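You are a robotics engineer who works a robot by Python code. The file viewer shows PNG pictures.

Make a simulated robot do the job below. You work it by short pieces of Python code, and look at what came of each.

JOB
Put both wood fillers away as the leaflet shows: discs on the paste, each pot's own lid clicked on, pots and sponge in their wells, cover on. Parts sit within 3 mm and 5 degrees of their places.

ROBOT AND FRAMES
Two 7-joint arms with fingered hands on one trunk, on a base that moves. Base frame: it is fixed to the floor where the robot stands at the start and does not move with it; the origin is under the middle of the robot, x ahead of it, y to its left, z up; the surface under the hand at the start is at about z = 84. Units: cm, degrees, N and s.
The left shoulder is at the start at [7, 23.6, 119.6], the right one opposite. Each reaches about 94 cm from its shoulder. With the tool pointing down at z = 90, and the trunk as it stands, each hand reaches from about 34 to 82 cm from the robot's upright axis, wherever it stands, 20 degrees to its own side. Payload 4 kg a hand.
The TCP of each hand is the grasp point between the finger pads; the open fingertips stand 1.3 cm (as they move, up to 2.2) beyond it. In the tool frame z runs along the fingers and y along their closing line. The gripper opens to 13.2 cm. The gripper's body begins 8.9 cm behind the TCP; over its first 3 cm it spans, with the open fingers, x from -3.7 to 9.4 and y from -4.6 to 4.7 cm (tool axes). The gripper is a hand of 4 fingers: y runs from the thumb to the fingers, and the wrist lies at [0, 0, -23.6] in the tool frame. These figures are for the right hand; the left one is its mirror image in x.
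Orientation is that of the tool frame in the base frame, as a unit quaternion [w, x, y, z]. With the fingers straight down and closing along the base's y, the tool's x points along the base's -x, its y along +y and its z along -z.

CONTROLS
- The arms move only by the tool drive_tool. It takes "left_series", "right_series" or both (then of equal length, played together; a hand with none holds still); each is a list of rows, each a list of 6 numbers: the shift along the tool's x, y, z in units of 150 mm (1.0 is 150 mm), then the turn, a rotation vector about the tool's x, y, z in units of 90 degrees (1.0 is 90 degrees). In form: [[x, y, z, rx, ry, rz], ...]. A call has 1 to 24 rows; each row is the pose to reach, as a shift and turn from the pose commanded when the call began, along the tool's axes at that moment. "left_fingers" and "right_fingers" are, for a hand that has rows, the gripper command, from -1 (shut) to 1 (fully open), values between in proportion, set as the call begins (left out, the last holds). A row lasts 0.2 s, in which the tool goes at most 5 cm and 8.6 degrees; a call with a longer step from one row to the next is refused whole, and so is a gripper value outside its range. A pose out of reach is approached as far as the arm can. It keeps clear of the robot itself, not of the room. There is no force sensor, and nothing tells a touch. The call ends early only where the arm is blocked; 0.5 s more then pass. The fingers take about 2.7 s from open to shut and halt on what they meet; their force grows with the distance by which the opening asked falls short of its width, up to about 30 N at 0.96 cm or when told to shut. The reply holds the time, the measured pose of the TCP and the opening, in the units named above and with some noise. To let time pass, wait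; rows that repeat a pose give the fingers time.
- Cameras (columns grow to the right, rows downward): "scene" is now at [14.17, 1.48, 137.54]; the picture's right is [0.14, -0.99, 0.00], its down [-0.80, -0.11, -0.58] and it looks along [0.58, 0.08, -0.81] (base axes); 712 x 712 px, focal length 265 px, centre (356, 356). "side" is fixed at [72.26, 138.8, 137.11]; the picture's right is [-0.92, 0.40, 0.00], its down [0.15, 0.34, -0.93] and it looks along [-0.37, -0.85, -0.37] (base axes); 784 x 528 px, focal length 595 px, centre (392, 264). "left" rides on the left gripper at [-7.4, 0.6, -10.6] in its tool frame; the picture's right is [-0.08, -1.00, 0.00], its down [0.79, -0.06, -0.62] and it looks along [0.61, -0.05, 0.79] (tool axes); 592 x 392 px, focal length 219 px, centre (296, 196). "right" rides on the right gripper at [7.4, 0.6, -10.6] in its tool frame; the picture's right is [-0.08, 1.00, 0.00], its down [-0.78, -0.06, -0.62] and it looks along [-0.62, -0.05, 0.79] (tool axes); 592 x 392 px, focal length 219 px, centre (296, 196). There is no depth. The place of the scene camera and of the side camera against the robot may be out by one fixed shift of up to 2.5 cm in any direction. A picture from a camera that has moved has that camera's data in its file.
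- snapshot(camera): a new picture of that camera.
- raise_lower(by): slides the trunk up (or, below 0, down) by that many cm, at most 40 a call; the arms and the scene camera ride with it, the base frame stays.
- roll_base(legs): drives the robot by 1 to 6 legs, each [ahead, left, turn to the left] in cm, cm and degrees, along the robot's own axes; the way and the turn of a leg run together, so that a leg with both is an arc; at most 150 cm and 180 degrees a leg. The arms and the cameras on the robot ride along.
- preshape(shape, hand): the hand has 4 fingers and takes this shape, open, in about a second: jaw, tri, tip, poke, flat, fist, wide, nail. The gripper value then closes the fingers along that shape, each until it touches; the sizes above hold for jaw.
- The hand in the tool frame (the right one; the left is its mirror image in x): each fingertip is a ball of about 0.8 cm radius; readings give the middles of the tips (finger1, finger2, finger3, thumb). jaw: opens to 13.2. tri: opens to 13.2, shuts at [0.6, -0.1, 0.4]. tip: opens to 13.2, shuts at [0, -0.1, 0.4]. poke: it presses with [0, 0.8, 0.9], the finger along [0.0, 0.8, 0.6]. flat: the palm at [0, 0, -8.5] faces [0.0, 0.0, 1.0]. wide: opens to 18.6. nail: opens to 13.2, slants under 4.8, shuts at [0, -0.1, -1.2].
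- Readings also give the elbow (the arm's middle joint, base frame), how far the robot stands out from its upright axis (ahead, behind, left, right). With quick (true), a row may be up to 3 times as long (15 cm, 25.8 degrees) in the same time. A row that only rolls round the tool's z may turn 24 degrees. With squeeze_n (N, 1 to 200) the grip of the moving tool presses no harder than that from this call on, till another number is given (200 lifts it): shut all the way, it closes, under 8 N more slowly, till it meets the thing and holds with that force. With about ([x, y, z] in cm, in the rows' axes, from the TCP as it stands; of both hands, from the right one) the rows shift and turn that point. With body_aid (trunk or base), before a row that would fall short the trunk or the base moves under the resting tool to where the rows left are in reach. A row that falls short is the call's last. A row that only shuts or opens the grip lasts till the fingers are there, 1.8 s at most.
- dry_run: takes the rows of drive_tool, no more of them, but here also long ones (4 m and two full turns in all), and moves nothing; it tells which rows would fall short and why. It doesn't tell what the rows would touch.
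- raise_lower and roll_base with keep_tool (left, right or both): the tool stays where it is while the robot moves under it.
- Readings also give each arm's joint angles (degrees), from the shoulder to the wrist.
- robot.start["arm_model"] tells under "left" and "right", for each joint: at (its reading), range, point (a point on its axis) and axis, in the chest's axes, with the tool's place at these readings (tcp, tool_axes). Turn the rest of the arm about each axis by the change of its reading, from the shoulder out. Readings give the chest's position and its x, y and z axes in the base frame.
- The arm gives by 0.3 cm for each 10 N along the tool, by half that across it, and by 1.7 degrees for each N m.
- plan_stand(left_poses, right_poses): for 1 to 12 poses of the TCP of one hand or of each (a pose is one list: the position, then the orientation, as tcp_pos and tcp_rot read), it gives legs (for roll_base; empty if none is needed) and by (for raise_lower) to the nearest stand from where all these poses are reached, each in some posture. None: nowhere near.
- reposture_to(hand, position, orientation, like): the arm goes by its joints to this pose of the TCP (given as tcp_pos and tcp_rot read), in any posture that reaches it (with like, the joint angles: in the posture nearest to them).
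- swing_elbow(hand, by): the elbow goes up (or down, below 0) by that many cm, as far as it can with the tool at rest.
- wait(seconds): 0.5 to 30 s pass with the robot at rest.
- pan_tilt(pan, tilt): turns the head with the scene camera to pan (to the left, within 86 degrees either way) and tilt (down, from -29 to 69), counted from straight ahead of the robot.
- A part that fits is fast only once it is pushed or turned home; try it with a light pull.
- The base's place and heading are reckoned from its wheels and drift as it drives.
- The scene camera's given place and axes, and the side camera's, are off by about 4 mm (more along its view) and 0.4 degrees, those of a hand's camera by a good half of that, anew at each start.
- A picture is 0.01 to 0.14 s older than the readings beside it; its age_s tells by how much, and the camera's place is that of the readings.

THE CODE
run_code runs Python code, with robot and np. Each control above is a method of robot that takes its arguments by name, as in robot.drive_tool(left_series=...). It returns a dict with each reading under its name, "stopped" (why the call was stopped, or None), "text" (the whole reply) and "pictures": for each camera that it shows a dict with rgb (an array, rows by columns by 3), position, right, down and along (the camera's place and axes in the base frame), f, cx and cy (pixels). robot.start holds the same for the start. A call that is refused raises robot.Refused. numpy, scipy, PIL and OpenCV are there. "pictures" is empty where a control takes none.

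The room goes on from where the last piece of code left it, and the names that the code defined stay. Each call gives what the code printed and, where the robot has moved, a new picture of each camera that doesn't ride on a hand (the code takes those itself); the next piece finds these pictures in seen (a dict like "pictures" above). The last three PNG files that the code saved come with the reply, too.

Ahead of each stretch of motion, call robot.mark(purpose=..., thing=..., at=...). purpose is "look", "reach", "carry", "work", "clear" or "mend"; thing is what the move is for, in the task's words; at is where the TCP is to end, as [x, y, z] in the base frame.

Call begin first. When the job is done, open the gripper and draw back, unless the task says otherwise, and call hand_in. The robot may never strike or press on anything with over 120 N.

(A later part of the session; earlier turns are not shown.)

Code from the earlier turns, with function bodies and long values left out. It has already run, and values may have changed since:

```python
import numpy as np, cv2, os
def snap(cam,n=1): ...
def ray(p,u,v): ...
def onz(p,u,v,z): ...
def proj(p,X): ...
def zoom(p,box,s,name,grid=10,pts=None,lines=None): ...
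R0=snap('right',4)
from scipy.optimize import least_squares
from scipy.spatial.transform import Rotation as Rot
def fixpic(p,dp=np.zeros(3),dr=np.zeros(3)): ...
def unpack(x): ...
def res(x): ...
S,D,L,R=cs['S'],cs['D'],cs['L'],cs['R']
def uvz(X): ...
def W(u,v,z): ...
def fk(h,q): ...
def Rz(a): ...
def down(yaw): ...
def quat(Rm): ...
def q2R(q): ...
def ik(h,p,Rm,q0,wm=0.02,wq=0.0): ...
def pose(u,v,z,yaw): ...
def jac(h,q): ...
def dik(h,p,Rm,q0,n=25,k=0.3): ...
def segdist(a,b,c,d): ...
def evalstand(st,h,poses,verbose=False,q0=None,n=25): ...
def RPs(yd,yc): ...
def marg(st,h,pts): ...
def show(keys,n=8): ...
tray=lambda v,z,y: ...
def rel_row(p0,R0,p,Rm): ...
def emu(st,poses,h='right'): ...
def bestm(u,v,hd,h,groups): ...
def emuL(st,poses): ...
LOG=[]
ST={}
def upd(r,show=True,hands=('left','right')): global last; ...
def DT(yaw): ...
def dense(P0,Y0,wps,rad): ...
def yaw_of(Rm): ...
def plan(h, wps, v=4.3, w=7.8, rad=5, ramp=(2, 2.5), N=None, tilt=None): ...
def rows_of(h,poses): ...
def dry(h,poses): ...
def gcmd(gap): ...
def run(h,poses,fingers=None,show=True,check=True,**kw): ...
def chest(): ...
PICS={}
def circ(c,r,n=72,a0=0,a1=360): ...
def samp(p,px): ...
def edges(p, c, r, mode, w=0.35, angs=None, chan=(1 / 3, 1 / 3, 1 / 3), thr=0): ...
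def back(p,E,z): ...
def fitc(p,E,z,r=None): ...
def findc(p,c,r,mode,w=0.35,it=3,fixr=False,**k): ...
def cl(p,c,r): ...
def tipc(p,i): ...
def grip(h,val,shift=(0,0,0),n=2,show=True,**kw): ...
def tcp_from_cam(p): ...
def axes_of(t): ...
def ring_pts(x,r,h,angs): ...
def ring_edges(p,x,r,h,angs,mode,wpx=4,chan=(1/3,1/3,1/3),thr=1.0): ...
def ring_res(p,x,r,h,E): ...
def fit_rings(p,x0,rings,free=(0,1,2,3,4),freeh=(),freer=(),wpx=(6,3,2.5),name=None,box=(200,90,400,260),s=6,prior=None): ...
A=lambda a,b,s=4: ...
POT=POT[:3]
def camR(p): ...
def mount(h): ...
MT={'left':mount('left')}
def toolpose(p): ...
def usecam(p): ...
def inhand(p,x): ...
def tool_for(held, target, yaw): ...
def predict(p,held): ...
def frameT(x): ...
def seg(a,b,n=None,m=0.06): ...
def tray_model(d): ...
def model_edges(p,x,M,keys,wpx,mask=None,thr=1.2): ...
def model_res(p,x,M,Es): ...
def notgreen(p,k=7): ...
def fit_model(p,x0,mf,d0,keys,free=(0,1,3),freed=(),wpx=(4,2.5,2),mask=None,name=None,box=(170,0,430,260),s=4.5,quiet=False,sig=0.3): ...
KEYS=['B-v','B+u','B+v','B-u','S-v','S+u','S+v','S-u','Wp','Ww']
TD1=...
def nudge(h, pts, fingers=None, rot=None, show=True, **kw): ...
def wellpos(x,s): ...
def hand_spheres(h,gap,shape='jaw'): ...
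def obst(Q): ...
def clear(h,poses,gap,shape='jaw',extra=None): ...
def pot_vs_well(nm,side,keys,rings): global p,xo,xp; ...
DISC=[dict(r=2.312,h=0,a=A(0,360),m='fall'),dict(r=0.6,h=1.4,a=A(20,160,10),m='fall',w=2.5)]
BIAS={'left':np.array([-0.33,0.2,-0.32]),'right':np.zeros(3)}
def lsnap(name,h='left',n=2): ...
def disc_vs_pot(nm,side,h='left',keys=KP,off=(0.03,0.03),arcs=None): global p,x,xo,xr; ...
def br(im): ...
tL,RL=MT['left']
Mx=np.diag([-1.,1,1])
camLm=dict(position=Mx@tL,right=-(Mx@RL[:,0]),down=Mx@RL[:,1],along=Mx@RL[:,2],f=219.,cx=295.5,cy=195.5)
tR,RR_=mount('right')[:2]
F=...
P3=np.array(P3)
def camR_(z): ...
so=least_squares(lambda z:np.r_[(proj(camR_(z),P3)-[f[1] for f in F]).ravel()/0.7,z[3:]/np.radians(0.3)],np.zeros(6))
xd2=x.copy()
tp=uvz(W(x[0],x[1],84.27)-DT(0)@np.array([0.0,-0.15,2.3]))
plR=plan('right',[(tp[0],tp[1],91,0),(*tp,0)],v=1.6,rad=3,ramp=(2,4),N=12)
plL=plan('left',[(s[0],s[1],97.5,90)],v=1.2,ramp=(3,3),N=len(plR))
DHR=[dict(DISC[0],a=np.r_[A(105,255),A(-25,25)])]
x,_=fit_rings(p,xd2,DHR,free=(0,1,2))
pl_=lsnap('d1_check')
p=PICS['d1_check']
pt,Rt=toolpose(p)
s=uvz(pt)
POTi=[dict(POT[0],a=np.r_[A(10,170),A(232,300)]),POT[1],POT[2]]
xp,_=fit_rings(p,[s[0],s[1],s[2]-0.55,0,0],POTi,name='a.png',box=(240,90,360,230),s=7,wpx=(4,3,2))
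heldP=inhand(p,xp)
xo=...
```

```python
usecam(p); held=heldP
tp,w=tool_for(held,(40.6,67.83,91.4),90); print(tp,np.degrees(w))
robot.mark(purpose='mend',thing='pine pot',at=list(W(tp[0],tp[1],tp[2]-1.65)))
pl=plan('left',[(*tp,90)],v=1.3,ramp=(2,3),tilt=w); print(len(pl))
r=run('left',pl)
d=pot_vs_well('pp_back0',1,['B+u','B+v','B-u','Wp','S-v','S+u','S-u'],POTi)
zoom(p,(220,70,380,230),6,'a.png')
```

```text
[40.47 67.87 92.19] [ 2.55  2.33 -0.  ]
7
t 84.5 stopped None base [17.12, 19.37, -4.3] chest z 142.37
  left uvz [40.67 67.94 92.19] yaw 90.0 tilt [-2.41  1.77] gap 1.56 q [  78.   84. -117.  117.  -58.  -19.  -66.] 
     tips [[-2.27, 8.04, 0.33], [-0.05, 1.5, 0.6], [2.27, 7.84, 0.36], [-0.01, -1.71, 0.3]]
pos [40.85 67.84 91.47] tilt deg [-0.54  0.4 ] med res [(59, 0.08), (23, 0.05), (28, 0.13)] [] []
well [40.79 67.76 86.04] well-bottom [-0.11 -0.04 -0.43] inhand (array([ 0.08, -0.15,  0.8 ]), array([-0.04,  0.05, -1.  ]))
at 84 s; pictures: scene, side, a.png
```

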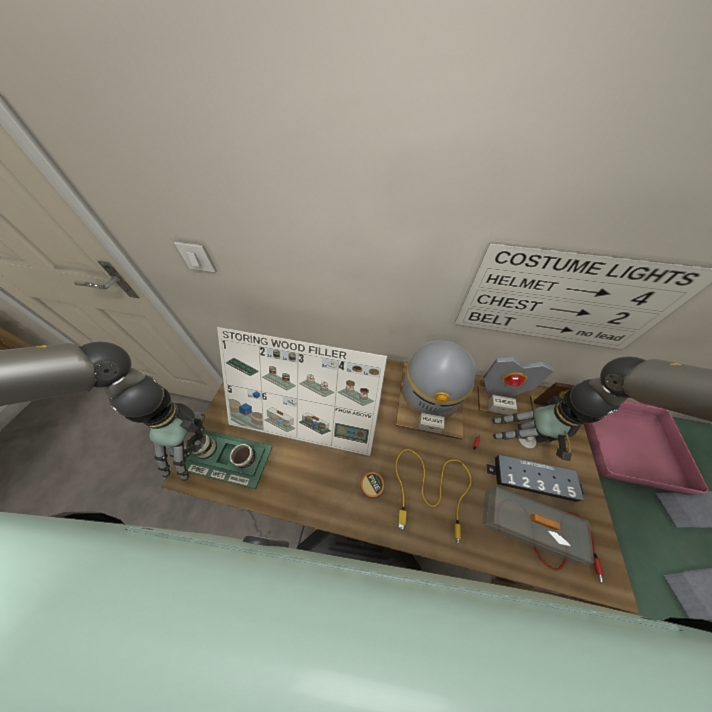

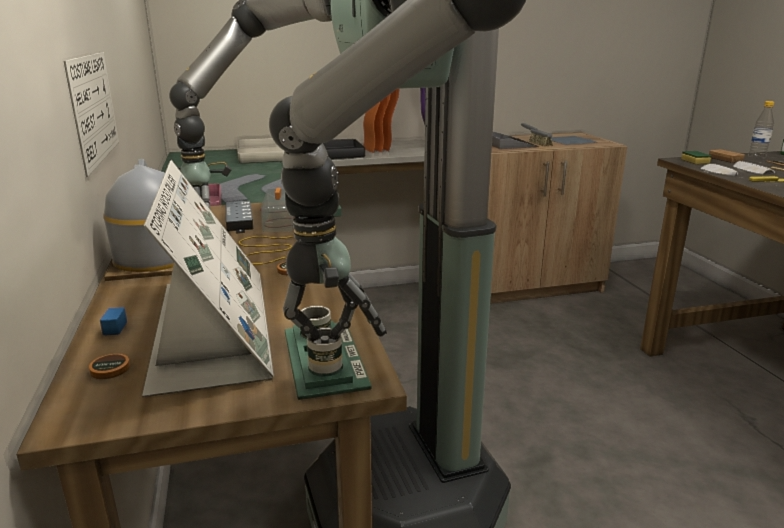

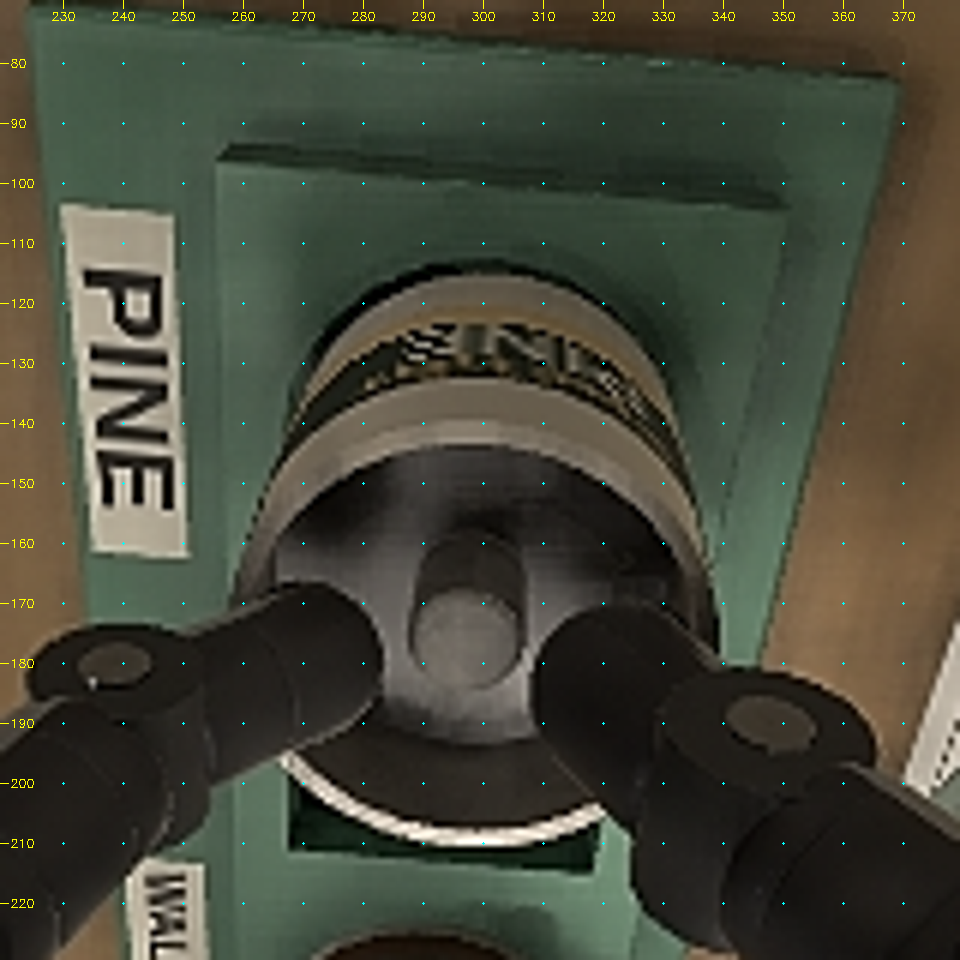

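```python
r=nudge('left',[(-0.1,-0.02,-0.2),(-0.1,-0.02,-0.55),(-0.1,-0.02,-0.95),(-0.1,-0.02,-1.35),(-0.1,-0.02,-1.65)])
KB=['B+u','B+v','B-u','S-v','S+u','S-u']
d=pot_vs_well('pp_back1',1,KB,[POTi[0],POTi[2]])
zoom(p,(220,70,380,230),6,'a.png')
if d[2]>1.05:
    r=grip('left',gcmd(1.0),n=2)
    d=pot_vs_well('pp_back2',1,KB,[POTi[0],POTi[2]])
    zoom(p,(220,70,380,230),6,'b.png')
    zoom(snap('side'),(280,290,400,390),9,'c.png')
```

```text
t 85.7 stopped None base [17.12, 19.37, -4.3] chest z 142.37
  left uvz [40.6  67.79 90.6 ] yaw 90.0 tilt [-2.41  1.77] gap 1.56 q [  76.   82. -118.  115.  -55.  -19.  -66.] 
     tips [[-2.27, 8.04, 0.33], [0.03, 1.41, 0.48], [2.27, 7.84, 0.36], [-0.01, -1.71, 0.3]]
pos [40.74 67.78 89.84] tilt deg [-0.47 -0.05] med res [(59, 0.09), (28, 0.09)] [] []
well [40.72 67.83 86.09] well-bottom [-0.06  0.05  1.25] inhand (array([ 0.07, -0.18,  0.8 ]), array([-0.03,  0.05, -1.  ]))
t 86.8 stopped None base [17.12, 19.37, -4.3] chest z 142.37
  left uvz [40.6  67.78 90.65] yaw 90.0 tilt [-2.41  1.77] gap 1.04 q [  76.   82. -118.  115.  -55.  -19.  -66.] 
     tips [[-2.31, 10.1, -0.99], [0.05, 1.16, 0.57], [2.3, 10.23, -1.21], [0.01, -1.37, 0.27]]
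pos [40.77 67.79 89.83] tilt deg [ 0.21 -0.22] med res [(59, 0.08), (28, 0.09)] [] []
well [40.72 67.82 86.02] well-bottom [-0.02  0.01  1.19] inhand (array([ 0.06, -0.18,  0.85]), array([-0.03,  0.04, -1.  ]))
at 87 s; pictures: scene, side, a.png, b.png, c.png
```

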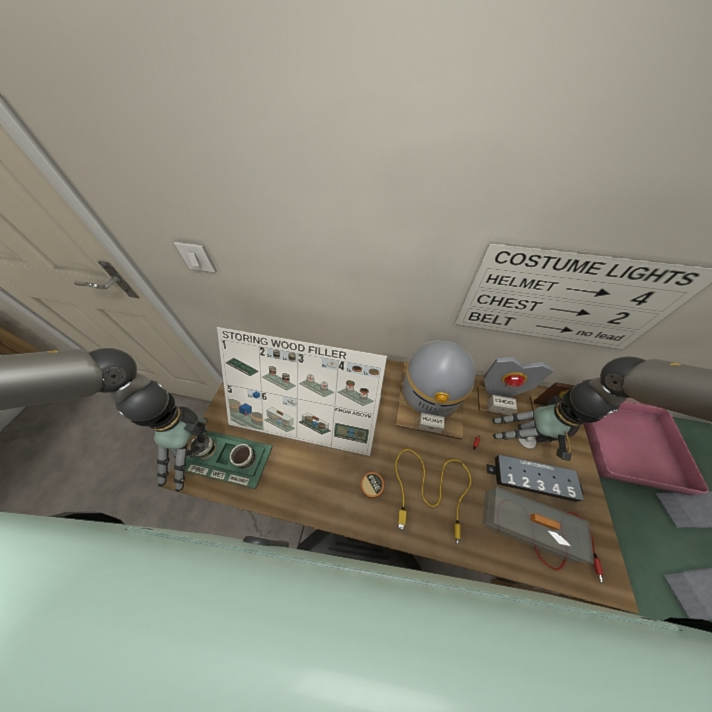

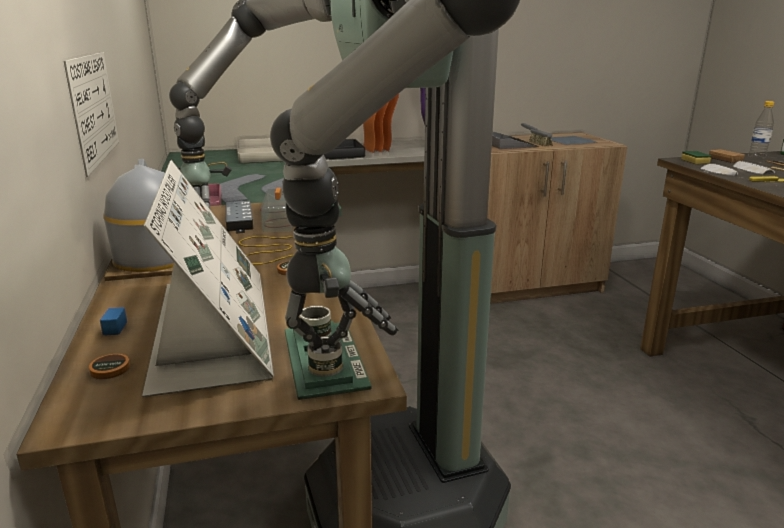

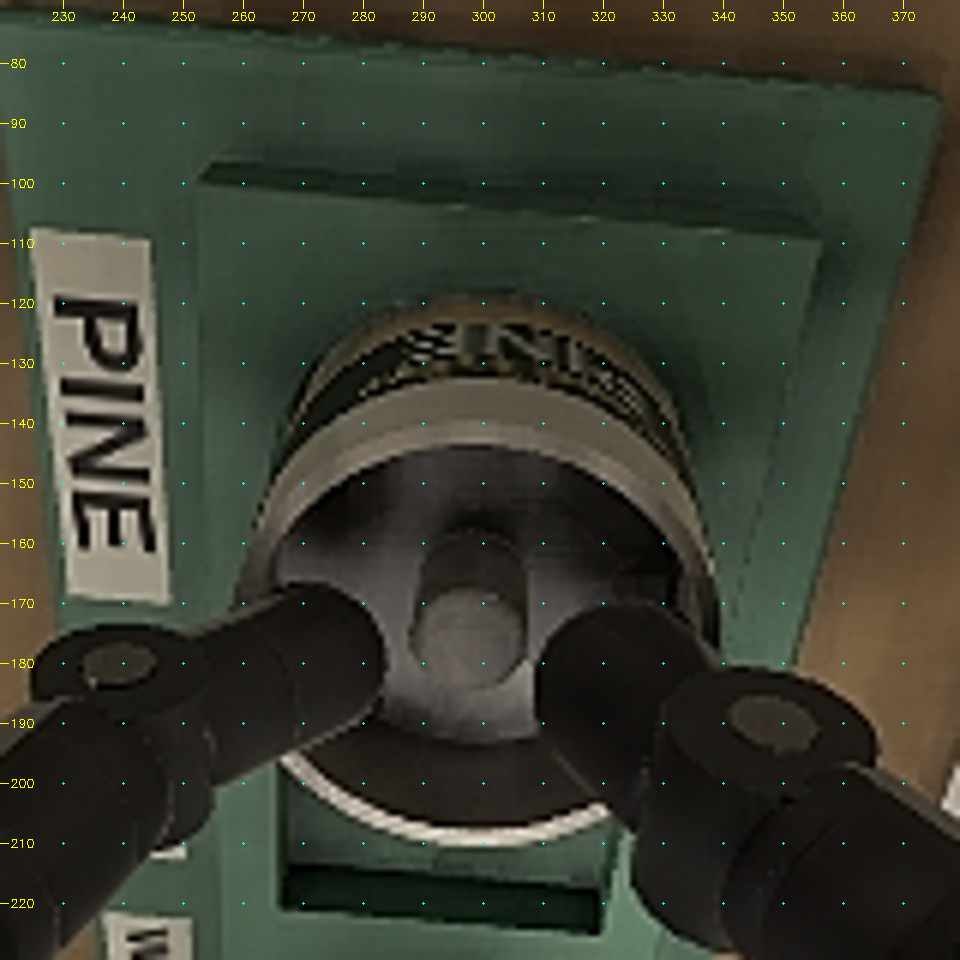

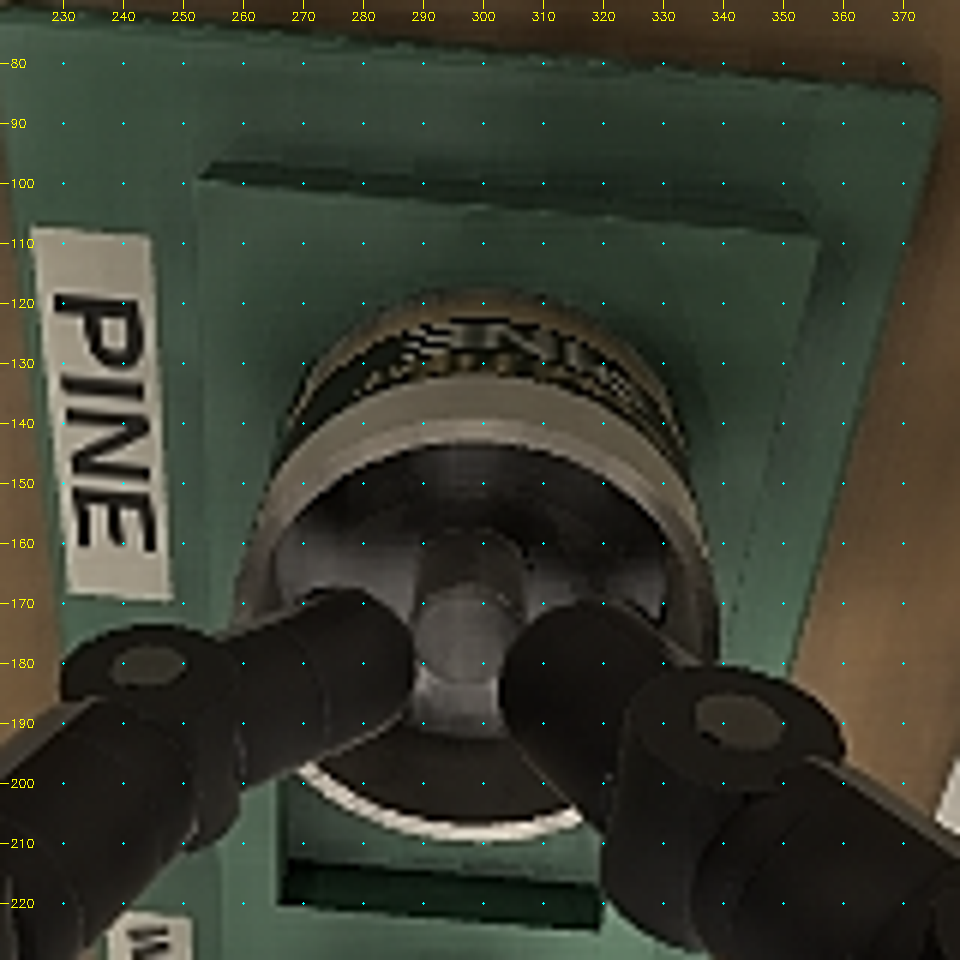

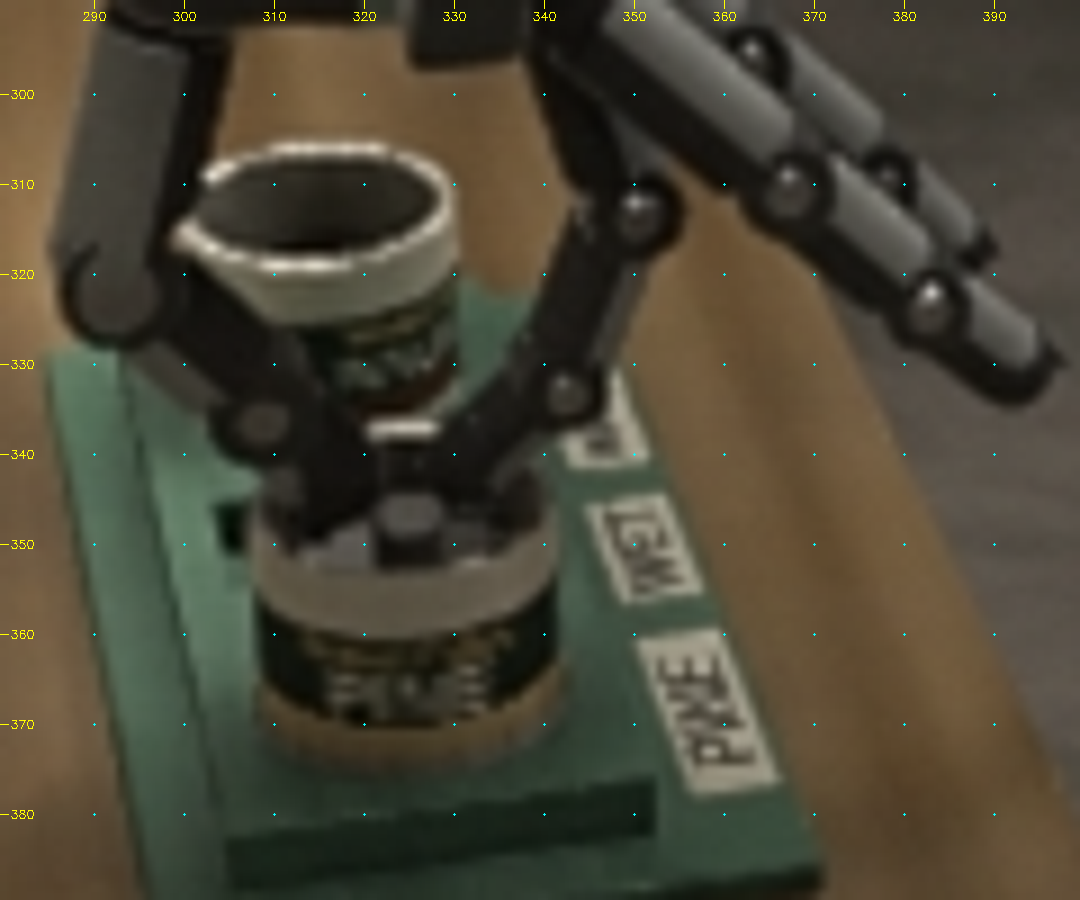

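```python
def rows_n(h,pts): return [list(ST[h]['R'].T@W(*d)/15)+[0,0,0] for d in pts]
robot.mark(purpose='clear',thing='pine pot',at=list(W(40.6,67.8,97.5)))
r=upd(robot.drive_tool(left_series=rows_n('left',[(0,0,0.3),(0,0,0.8),(0,0,1.5)]),right_series=rows_n('right',[(0,0.04,-0.2),(0,0.07,-0.42),(0,0.07,-0.5)])))
p=lsnap('pp_back3')
xo,_=fit_model(p,xo,tray_model,TD1,KB,free=(0,1,2,3,4,5),mask=notgreen(p,3),quiet=True); wpz=wellpos(xo,1)
xp,_=fit_rings(p,np.r_[wpz+[0,0,3.76],0,0],[dict(POT[0],a=A(10,170)),POT[2]],free=(0,1,2)); print('pot top - well',xp[:3]-wpz)
zoom(p,(220,70,380,230),6,'a.png')
p=lsnap('d2_pre2',h='right'); x,_=fit_rings(p,xd2,DHR,free=(0,1,2)); print(inhand(p,x))
zoom(p,(220,110,380,240),6,'b.png')
```

```text
t 87.9 stopped None base [17.12, 19.37, -4.3] chest z 142.37
  left uvz [40.59 67.99 92.07] yaw 90.1 tilt [-2.51  2.  ] gap 0.98 q [  77.   84. -116.  117.  -58.  -19.  -66.] 
     tips [[-2.31, 10.1, -0.99], [0.07, 1.35, 0.6], [2.3, 10.23, -1.21], [-0.04, -1.5, 0.25]]
  right uvz [ 62.59 -18.28  85.94] yaw -0.1 tilt [-0.02  0.23] gap 2.52 q [  78.   59. -122.   87.  -47.   -4.   32.] 
     tips [[2.23, 9.81, -0.84], [-0.01, 1.99, 0.47], [-2.31, 9.77, -0.74], [-0.03, -2.22, 0.32]]
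pos [40.83 67.71 89.86] tilt deg [0. 0.] med res [(40, 0.11), (28, 0.14)] [] []
pot top - well [ 0.01 -0.04  3.78]
pos [ 62.4 -18.5  84.3] tilt deg [0. 0.] med res [(51, 0.08)] [] []
(array([-0.02, -0.04,  1.58]), array([ 0.,  0., -1.]))
at 88 s; pictures: scene, side, a.png, b.png
```

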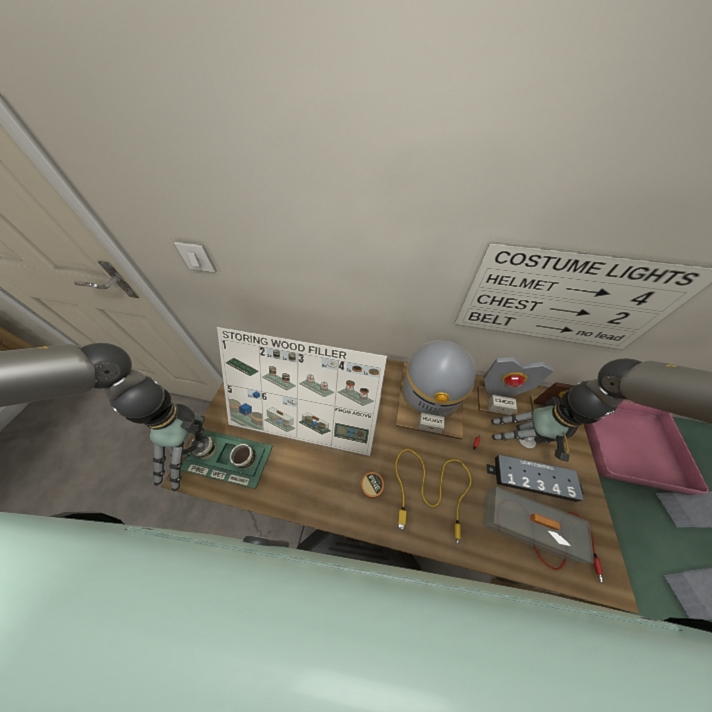

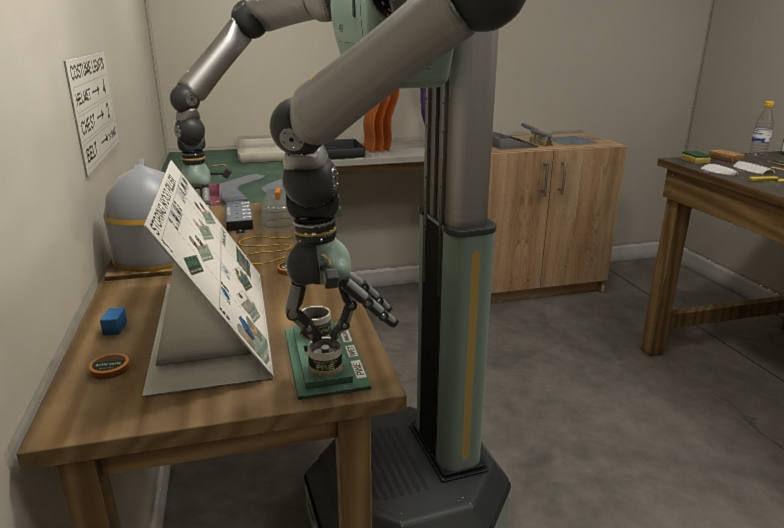

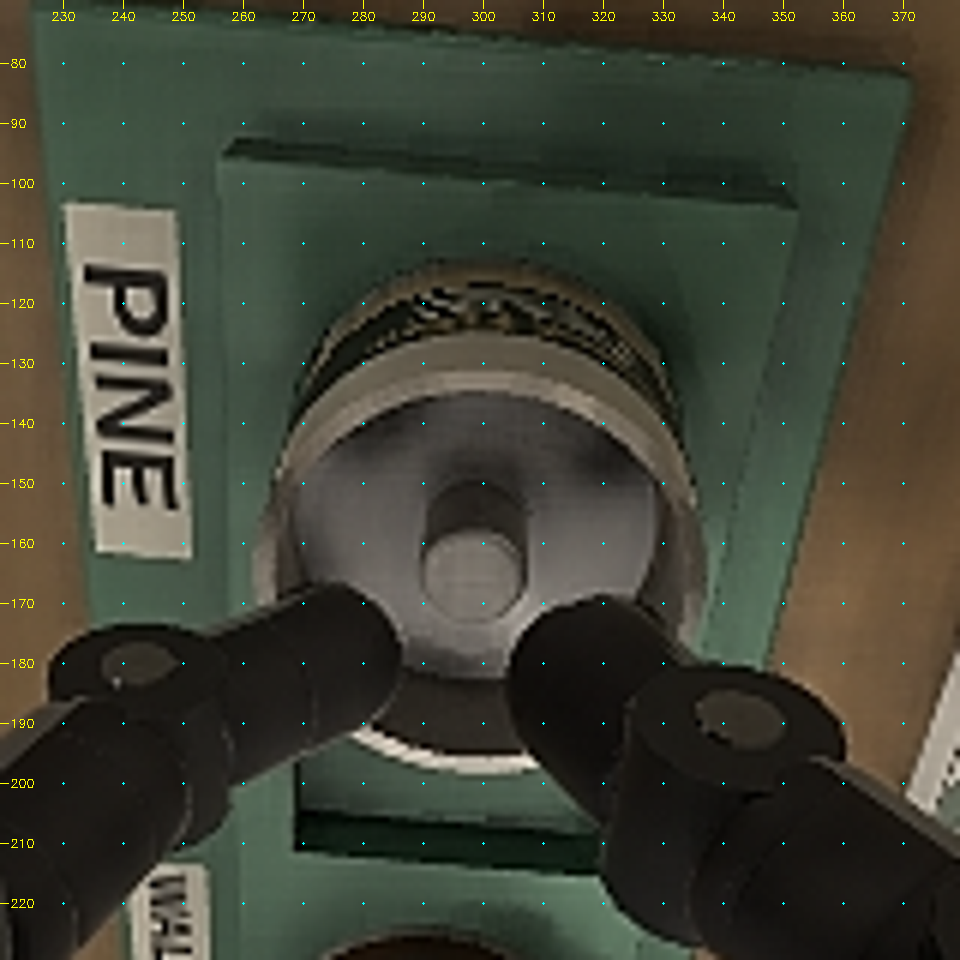

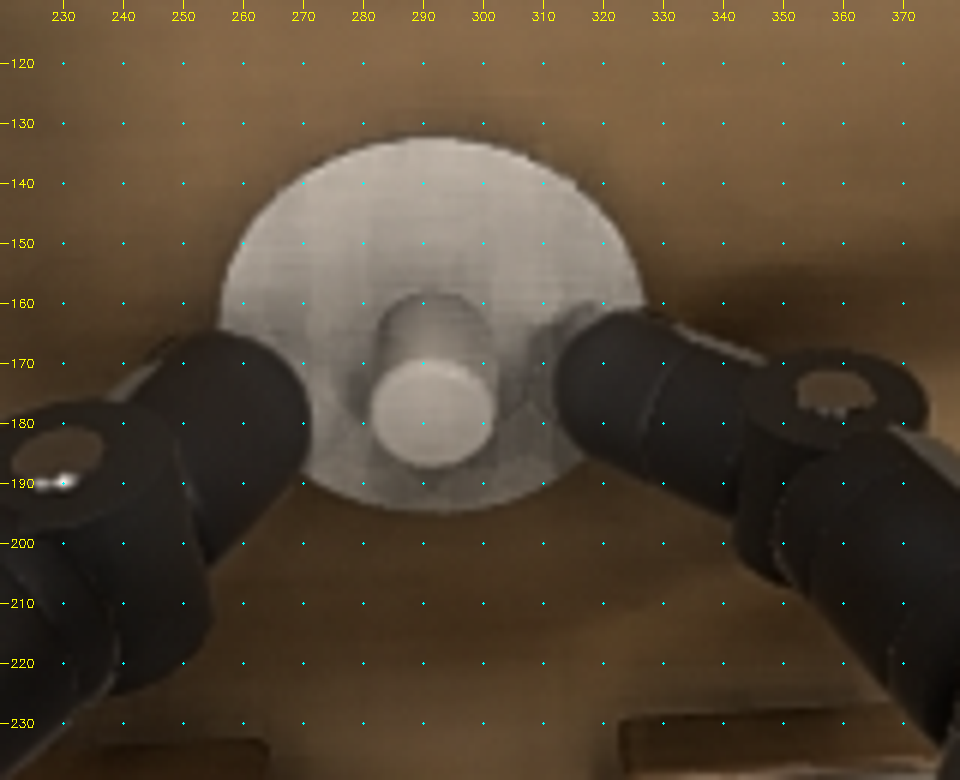

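```python
robot.mark(purpose='reach',thing='far disc',at=list(ST['right']['p']))
s=uvz(ST['left']['p']); plL=plan('left',[(s[0],s[1],97.5,90)],v=1.2,ramp=(2,3),N=7)
r=upd(robot.drive_tool(left_series=rows_of('left',plL),right_series=rows_n('right',[(0,0,0.04)]*len(plL)),right_fingers=-1,squeeze_n=7))
p=lsnap('d2_grip',h='right'); x,_=fit_rings(p,x,DHR); held=inhand(p,x); print(held)
zoom(p,(220,110,380,240),6,'b.png')
pl_=lsnap('d1_check2')
xo,_=fit_model(pl_,xo,tray_model,TD1,KB+['S+v'],free=(0,1,2,3,4,5),mask=notgreen(pl_,3),quiet=True); wpz=wellpos(xo,1)
xp,_=fit_rings(pl_,np.r_[wpz+[0,0,3.76],0,0],[POT[0],POT[2]],free=(0,1,2)); print('pot top - well',xp[:3]-wpz)
xk,_=fit_rings(pl_,np.r_[xp[:3]+[0,0,-1.83],0,0],[dict(r=2.31,h=0,a=A(190,350),m='fall',w=2),dict(r=0.6,h=1.4,a=A(30,150,10),m='fall',w=2)],free=(0,1,2),name='a.png',box=(250,80,350,180),s=9); print('disc - pot',xk[:3]-xp[:3])
```

```text
t 89.8 stopped None base [17.12, 19.37, -4.3] chest z 142.37
  left uvz [40.59 67.83 97.61] yaw 90.0 tilt [-0.32 -0.02] gap 0.98 q [  81.   92. -110.  124.  -65.  -15.  -66.] 
     tips [[-2.31, 10.1, -0.99], [0.07, 1.35, 0.6], [2.3, 10.23, -1.21], [-0.04, -1.5, 0.25]]
  right uvz [ 62.55 -18.24  86.12] yaw -0.1 tilt [-0.02  0.23] gap 1.01 q [  78.   59. -122.   87.  -47.   -4.   32.] 
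     tips [[2.31, 8.63, 0.04], [0.0, 1.1, 0.49], [-2.29, 8.81, -0.07], [0.06, -1.57, 0.38]]
pos [ 62.5  -18.63  84.43] tilt deg [-0.2   1.38] med res [(51, 0.05)] [] []
(array([-0.03, -0.2 ,  1.67]), array([ 0.  ,  0.03, -1.  ]))
pos [40.71 67.84 89.69] tilt deg [0. 0.] med res [(91, 0.07), (28, 0.12)] [] []
pot top - well [ 0.03 -0.03  3.75]
pos [40.66 67.71 87.69] tilt deg [0. 0.] med res [(41, 0.1), (13, 0.14)] [] []
disc - pot [-0.05 -0.13 -2.  ]
at 90 s; pictures: scene, side, b.png, a.png
```

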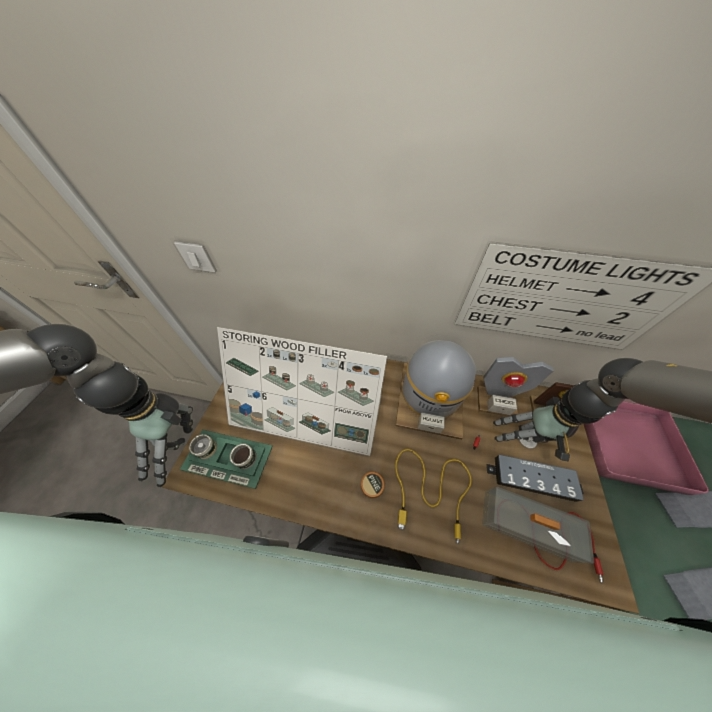

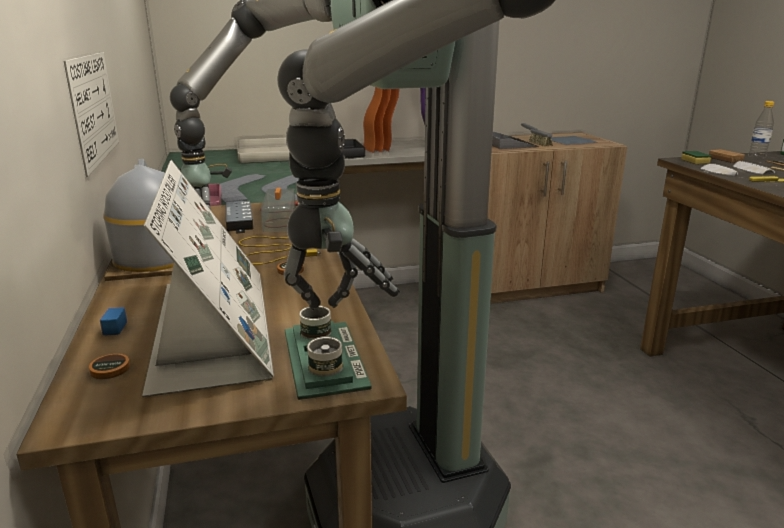

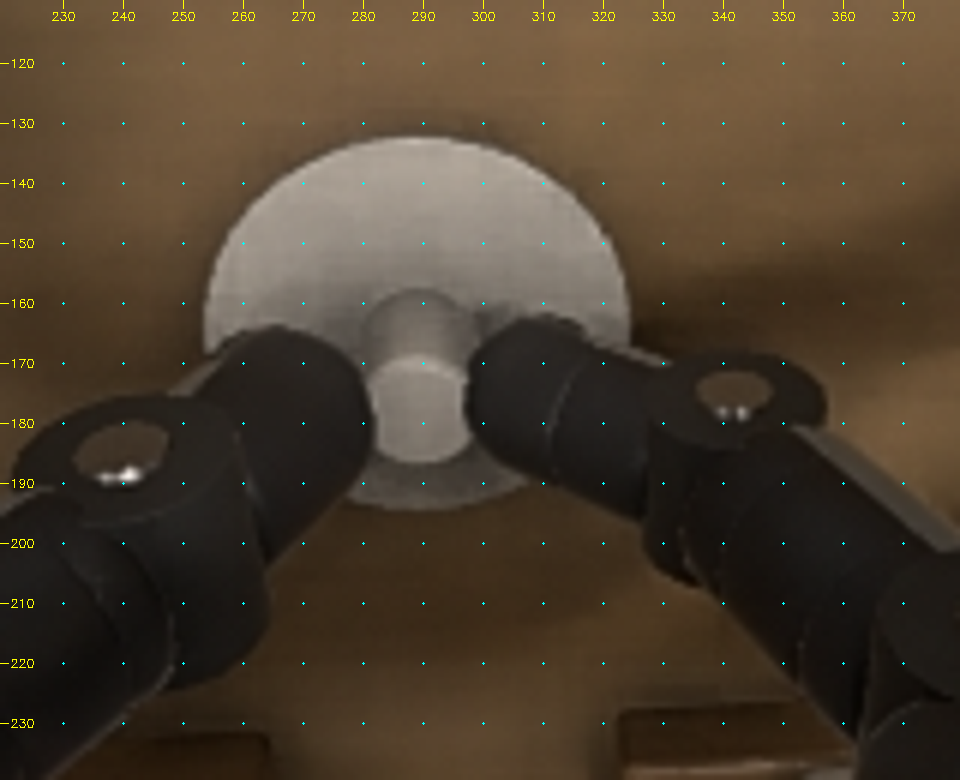

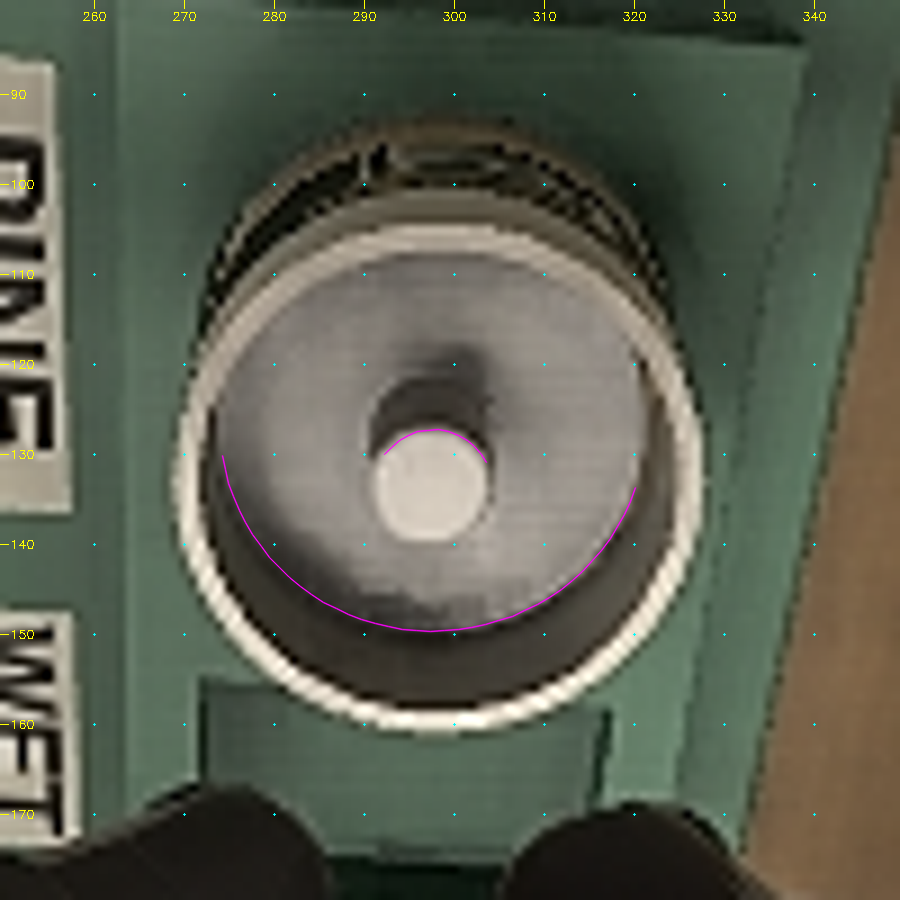

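```python
robot.mark(purpose='carry',thing='far disc',at=list(W(40.7,56.2,90.7)))
r=nudge('right',[(0,0,0.4),(0,0,1.1),(0,0,2.0)])
p=lsnap('d2_lift',h='right'); x,_=fit_rings(p,predict(p,held),DHR); h2=inhand(p,x); print(h2); usecam(p)
zoom(p,(220,110,380,240),6,'b.png')
if abs(h2[0][2]-held[0][2])<0.25:
    held=h2; s=uvz(ST['right']['p'])
    pl=plan('right',[(s[0],s[1],96,0),(51,-6,98,22),(48.2,20.2,97.5,50)],rad=[5,10],v=4.3,ramp=(2,3)); print(len(pl),dry('right',pl)); clear('right',pl,1.0,'tip')
    r=run('right',pl)
```

```text
t 91.0 stopped None base [17.12, 19.37, -4.3] chest z 142.37
  right uvz [ 62.75 -18.24  88.25] yaw -0.1 tilt [-0.02  0.23] gap 1.01 q [  81.   61. -121.   90.  -50.   -4.   33.] 
     tips [[2.26, 7.81, 0.32], [0.0, 1.1, 0.49], [-2.34, 8.71, -0.01], [0.06, -1.57, 0.38]]
pos [ 62.53 -18.57  86.3 ] tilt deg [-0.95  2.2 ] med res [(51, 0.1)] [] []
(array([-0.02, -0.23,  1.68]), array([ 0.02,  0.04, -1.  ]))
14 every row is in reach
{'leaflet': (5.9, 13, 4), 'prop': (11.9, 13, 17), 'wall': (13.8, 0, 17), 'helmet': (6.8, 2, 8), 'plate': (2.3, 0, 17)} min joint margin 13
t 94.4 stopped None base [17.12, 19.37, -4.3] chest z 142.67
  right uvz [48.29 20.33 97.54] yaw 49.8 tilt [-0.14 -0.21] gap 1.0 q [  85.   14. -112.  118.  -71.  -16.   57.] 
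     tips [[2.26, 7.81, 0.32], [0.0, 1.1, 0.49], [-2.34, 8.71, -0.01], [0.06, -1.57, 0.38]]
at 94 s; pictures: scene, side, b.png
```

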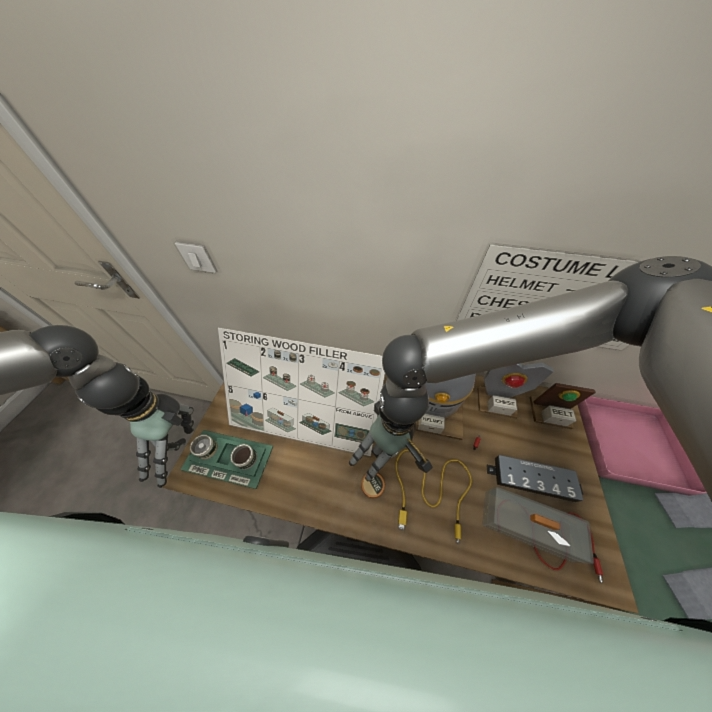

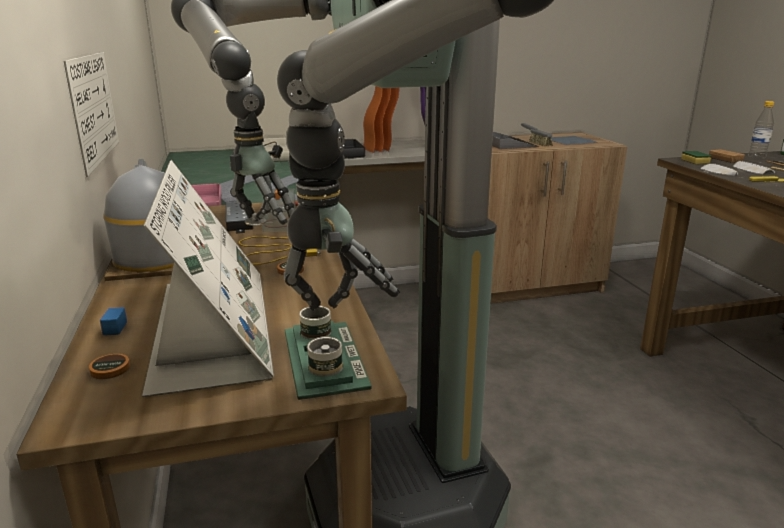

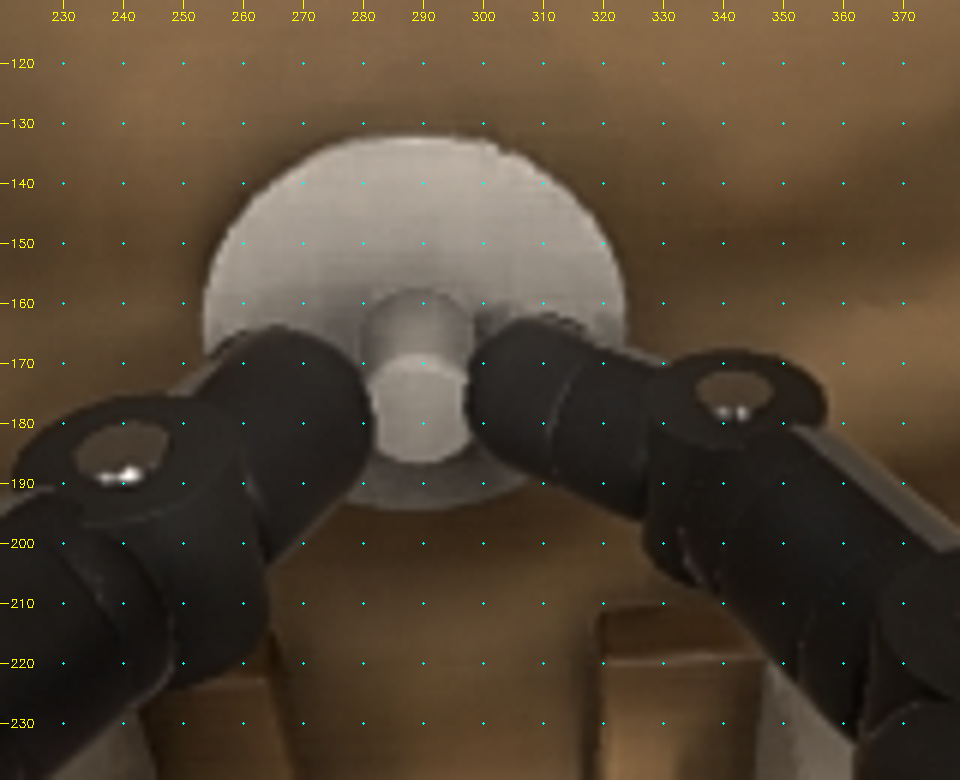

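```python
print('bench',uvz(onz(D,660,160,85)),uvz(onz(D,642,352,0)),'cabinet',uvz(onz(D,605,290,0)),uvz(onz(D,505,296,0)))
r=upd(robot.roll_base(legs=[[0,0,46]]))
p=lsnap('d2_turn',h='right')
o,Rm=frameT(np.array([40.7,62.03,86.05,0,0,0.])); M=tray_model(TD1)
zoom(p,(0,0,592,392),2.3,'a.png',grid=20,lines=[proj(p,o+M[k][0](M[k][1])@Rm.T) for k in KEYS])
```

```text
bench [-108.64  -48.87   85.  ] [-113.55  -45.88    0.  ] cabinet [-135.24 -107.74    0.  ] [ -79.72 -114.79    0.  ]
t 96.8 stopped None base [16.6, 19.07, 42.3] chest z 142.54
  left uvz [-1.67 72.71 97.5 ] yaw 136.8 tilt [-0.21 -0.29] gap 0.98 q [  81.   92. -110.  124.  -65.  -16.  -66.] 
     tips [[-2.31, 10.1, -0.99], [0.07, 1.35, 0.6], [2.3, 10.23, -1.21], [-0.04, -1.5, 0.25]]
  right uvz [38.48 45.84 97.42] yaw 96.5 tilt [ 0.11 -0.23] gap 1.0 q [  85.   15. -112.  118.  -71.  -16.   57.] 
     tips [[2.26, 7.81, 0.32], [0.0, 1.1, 0.49], [-2.34, 8.71, -0.01], [0.06, -1.57, 0.38]]
at 97 s; pictures: scene, side, a.png
```

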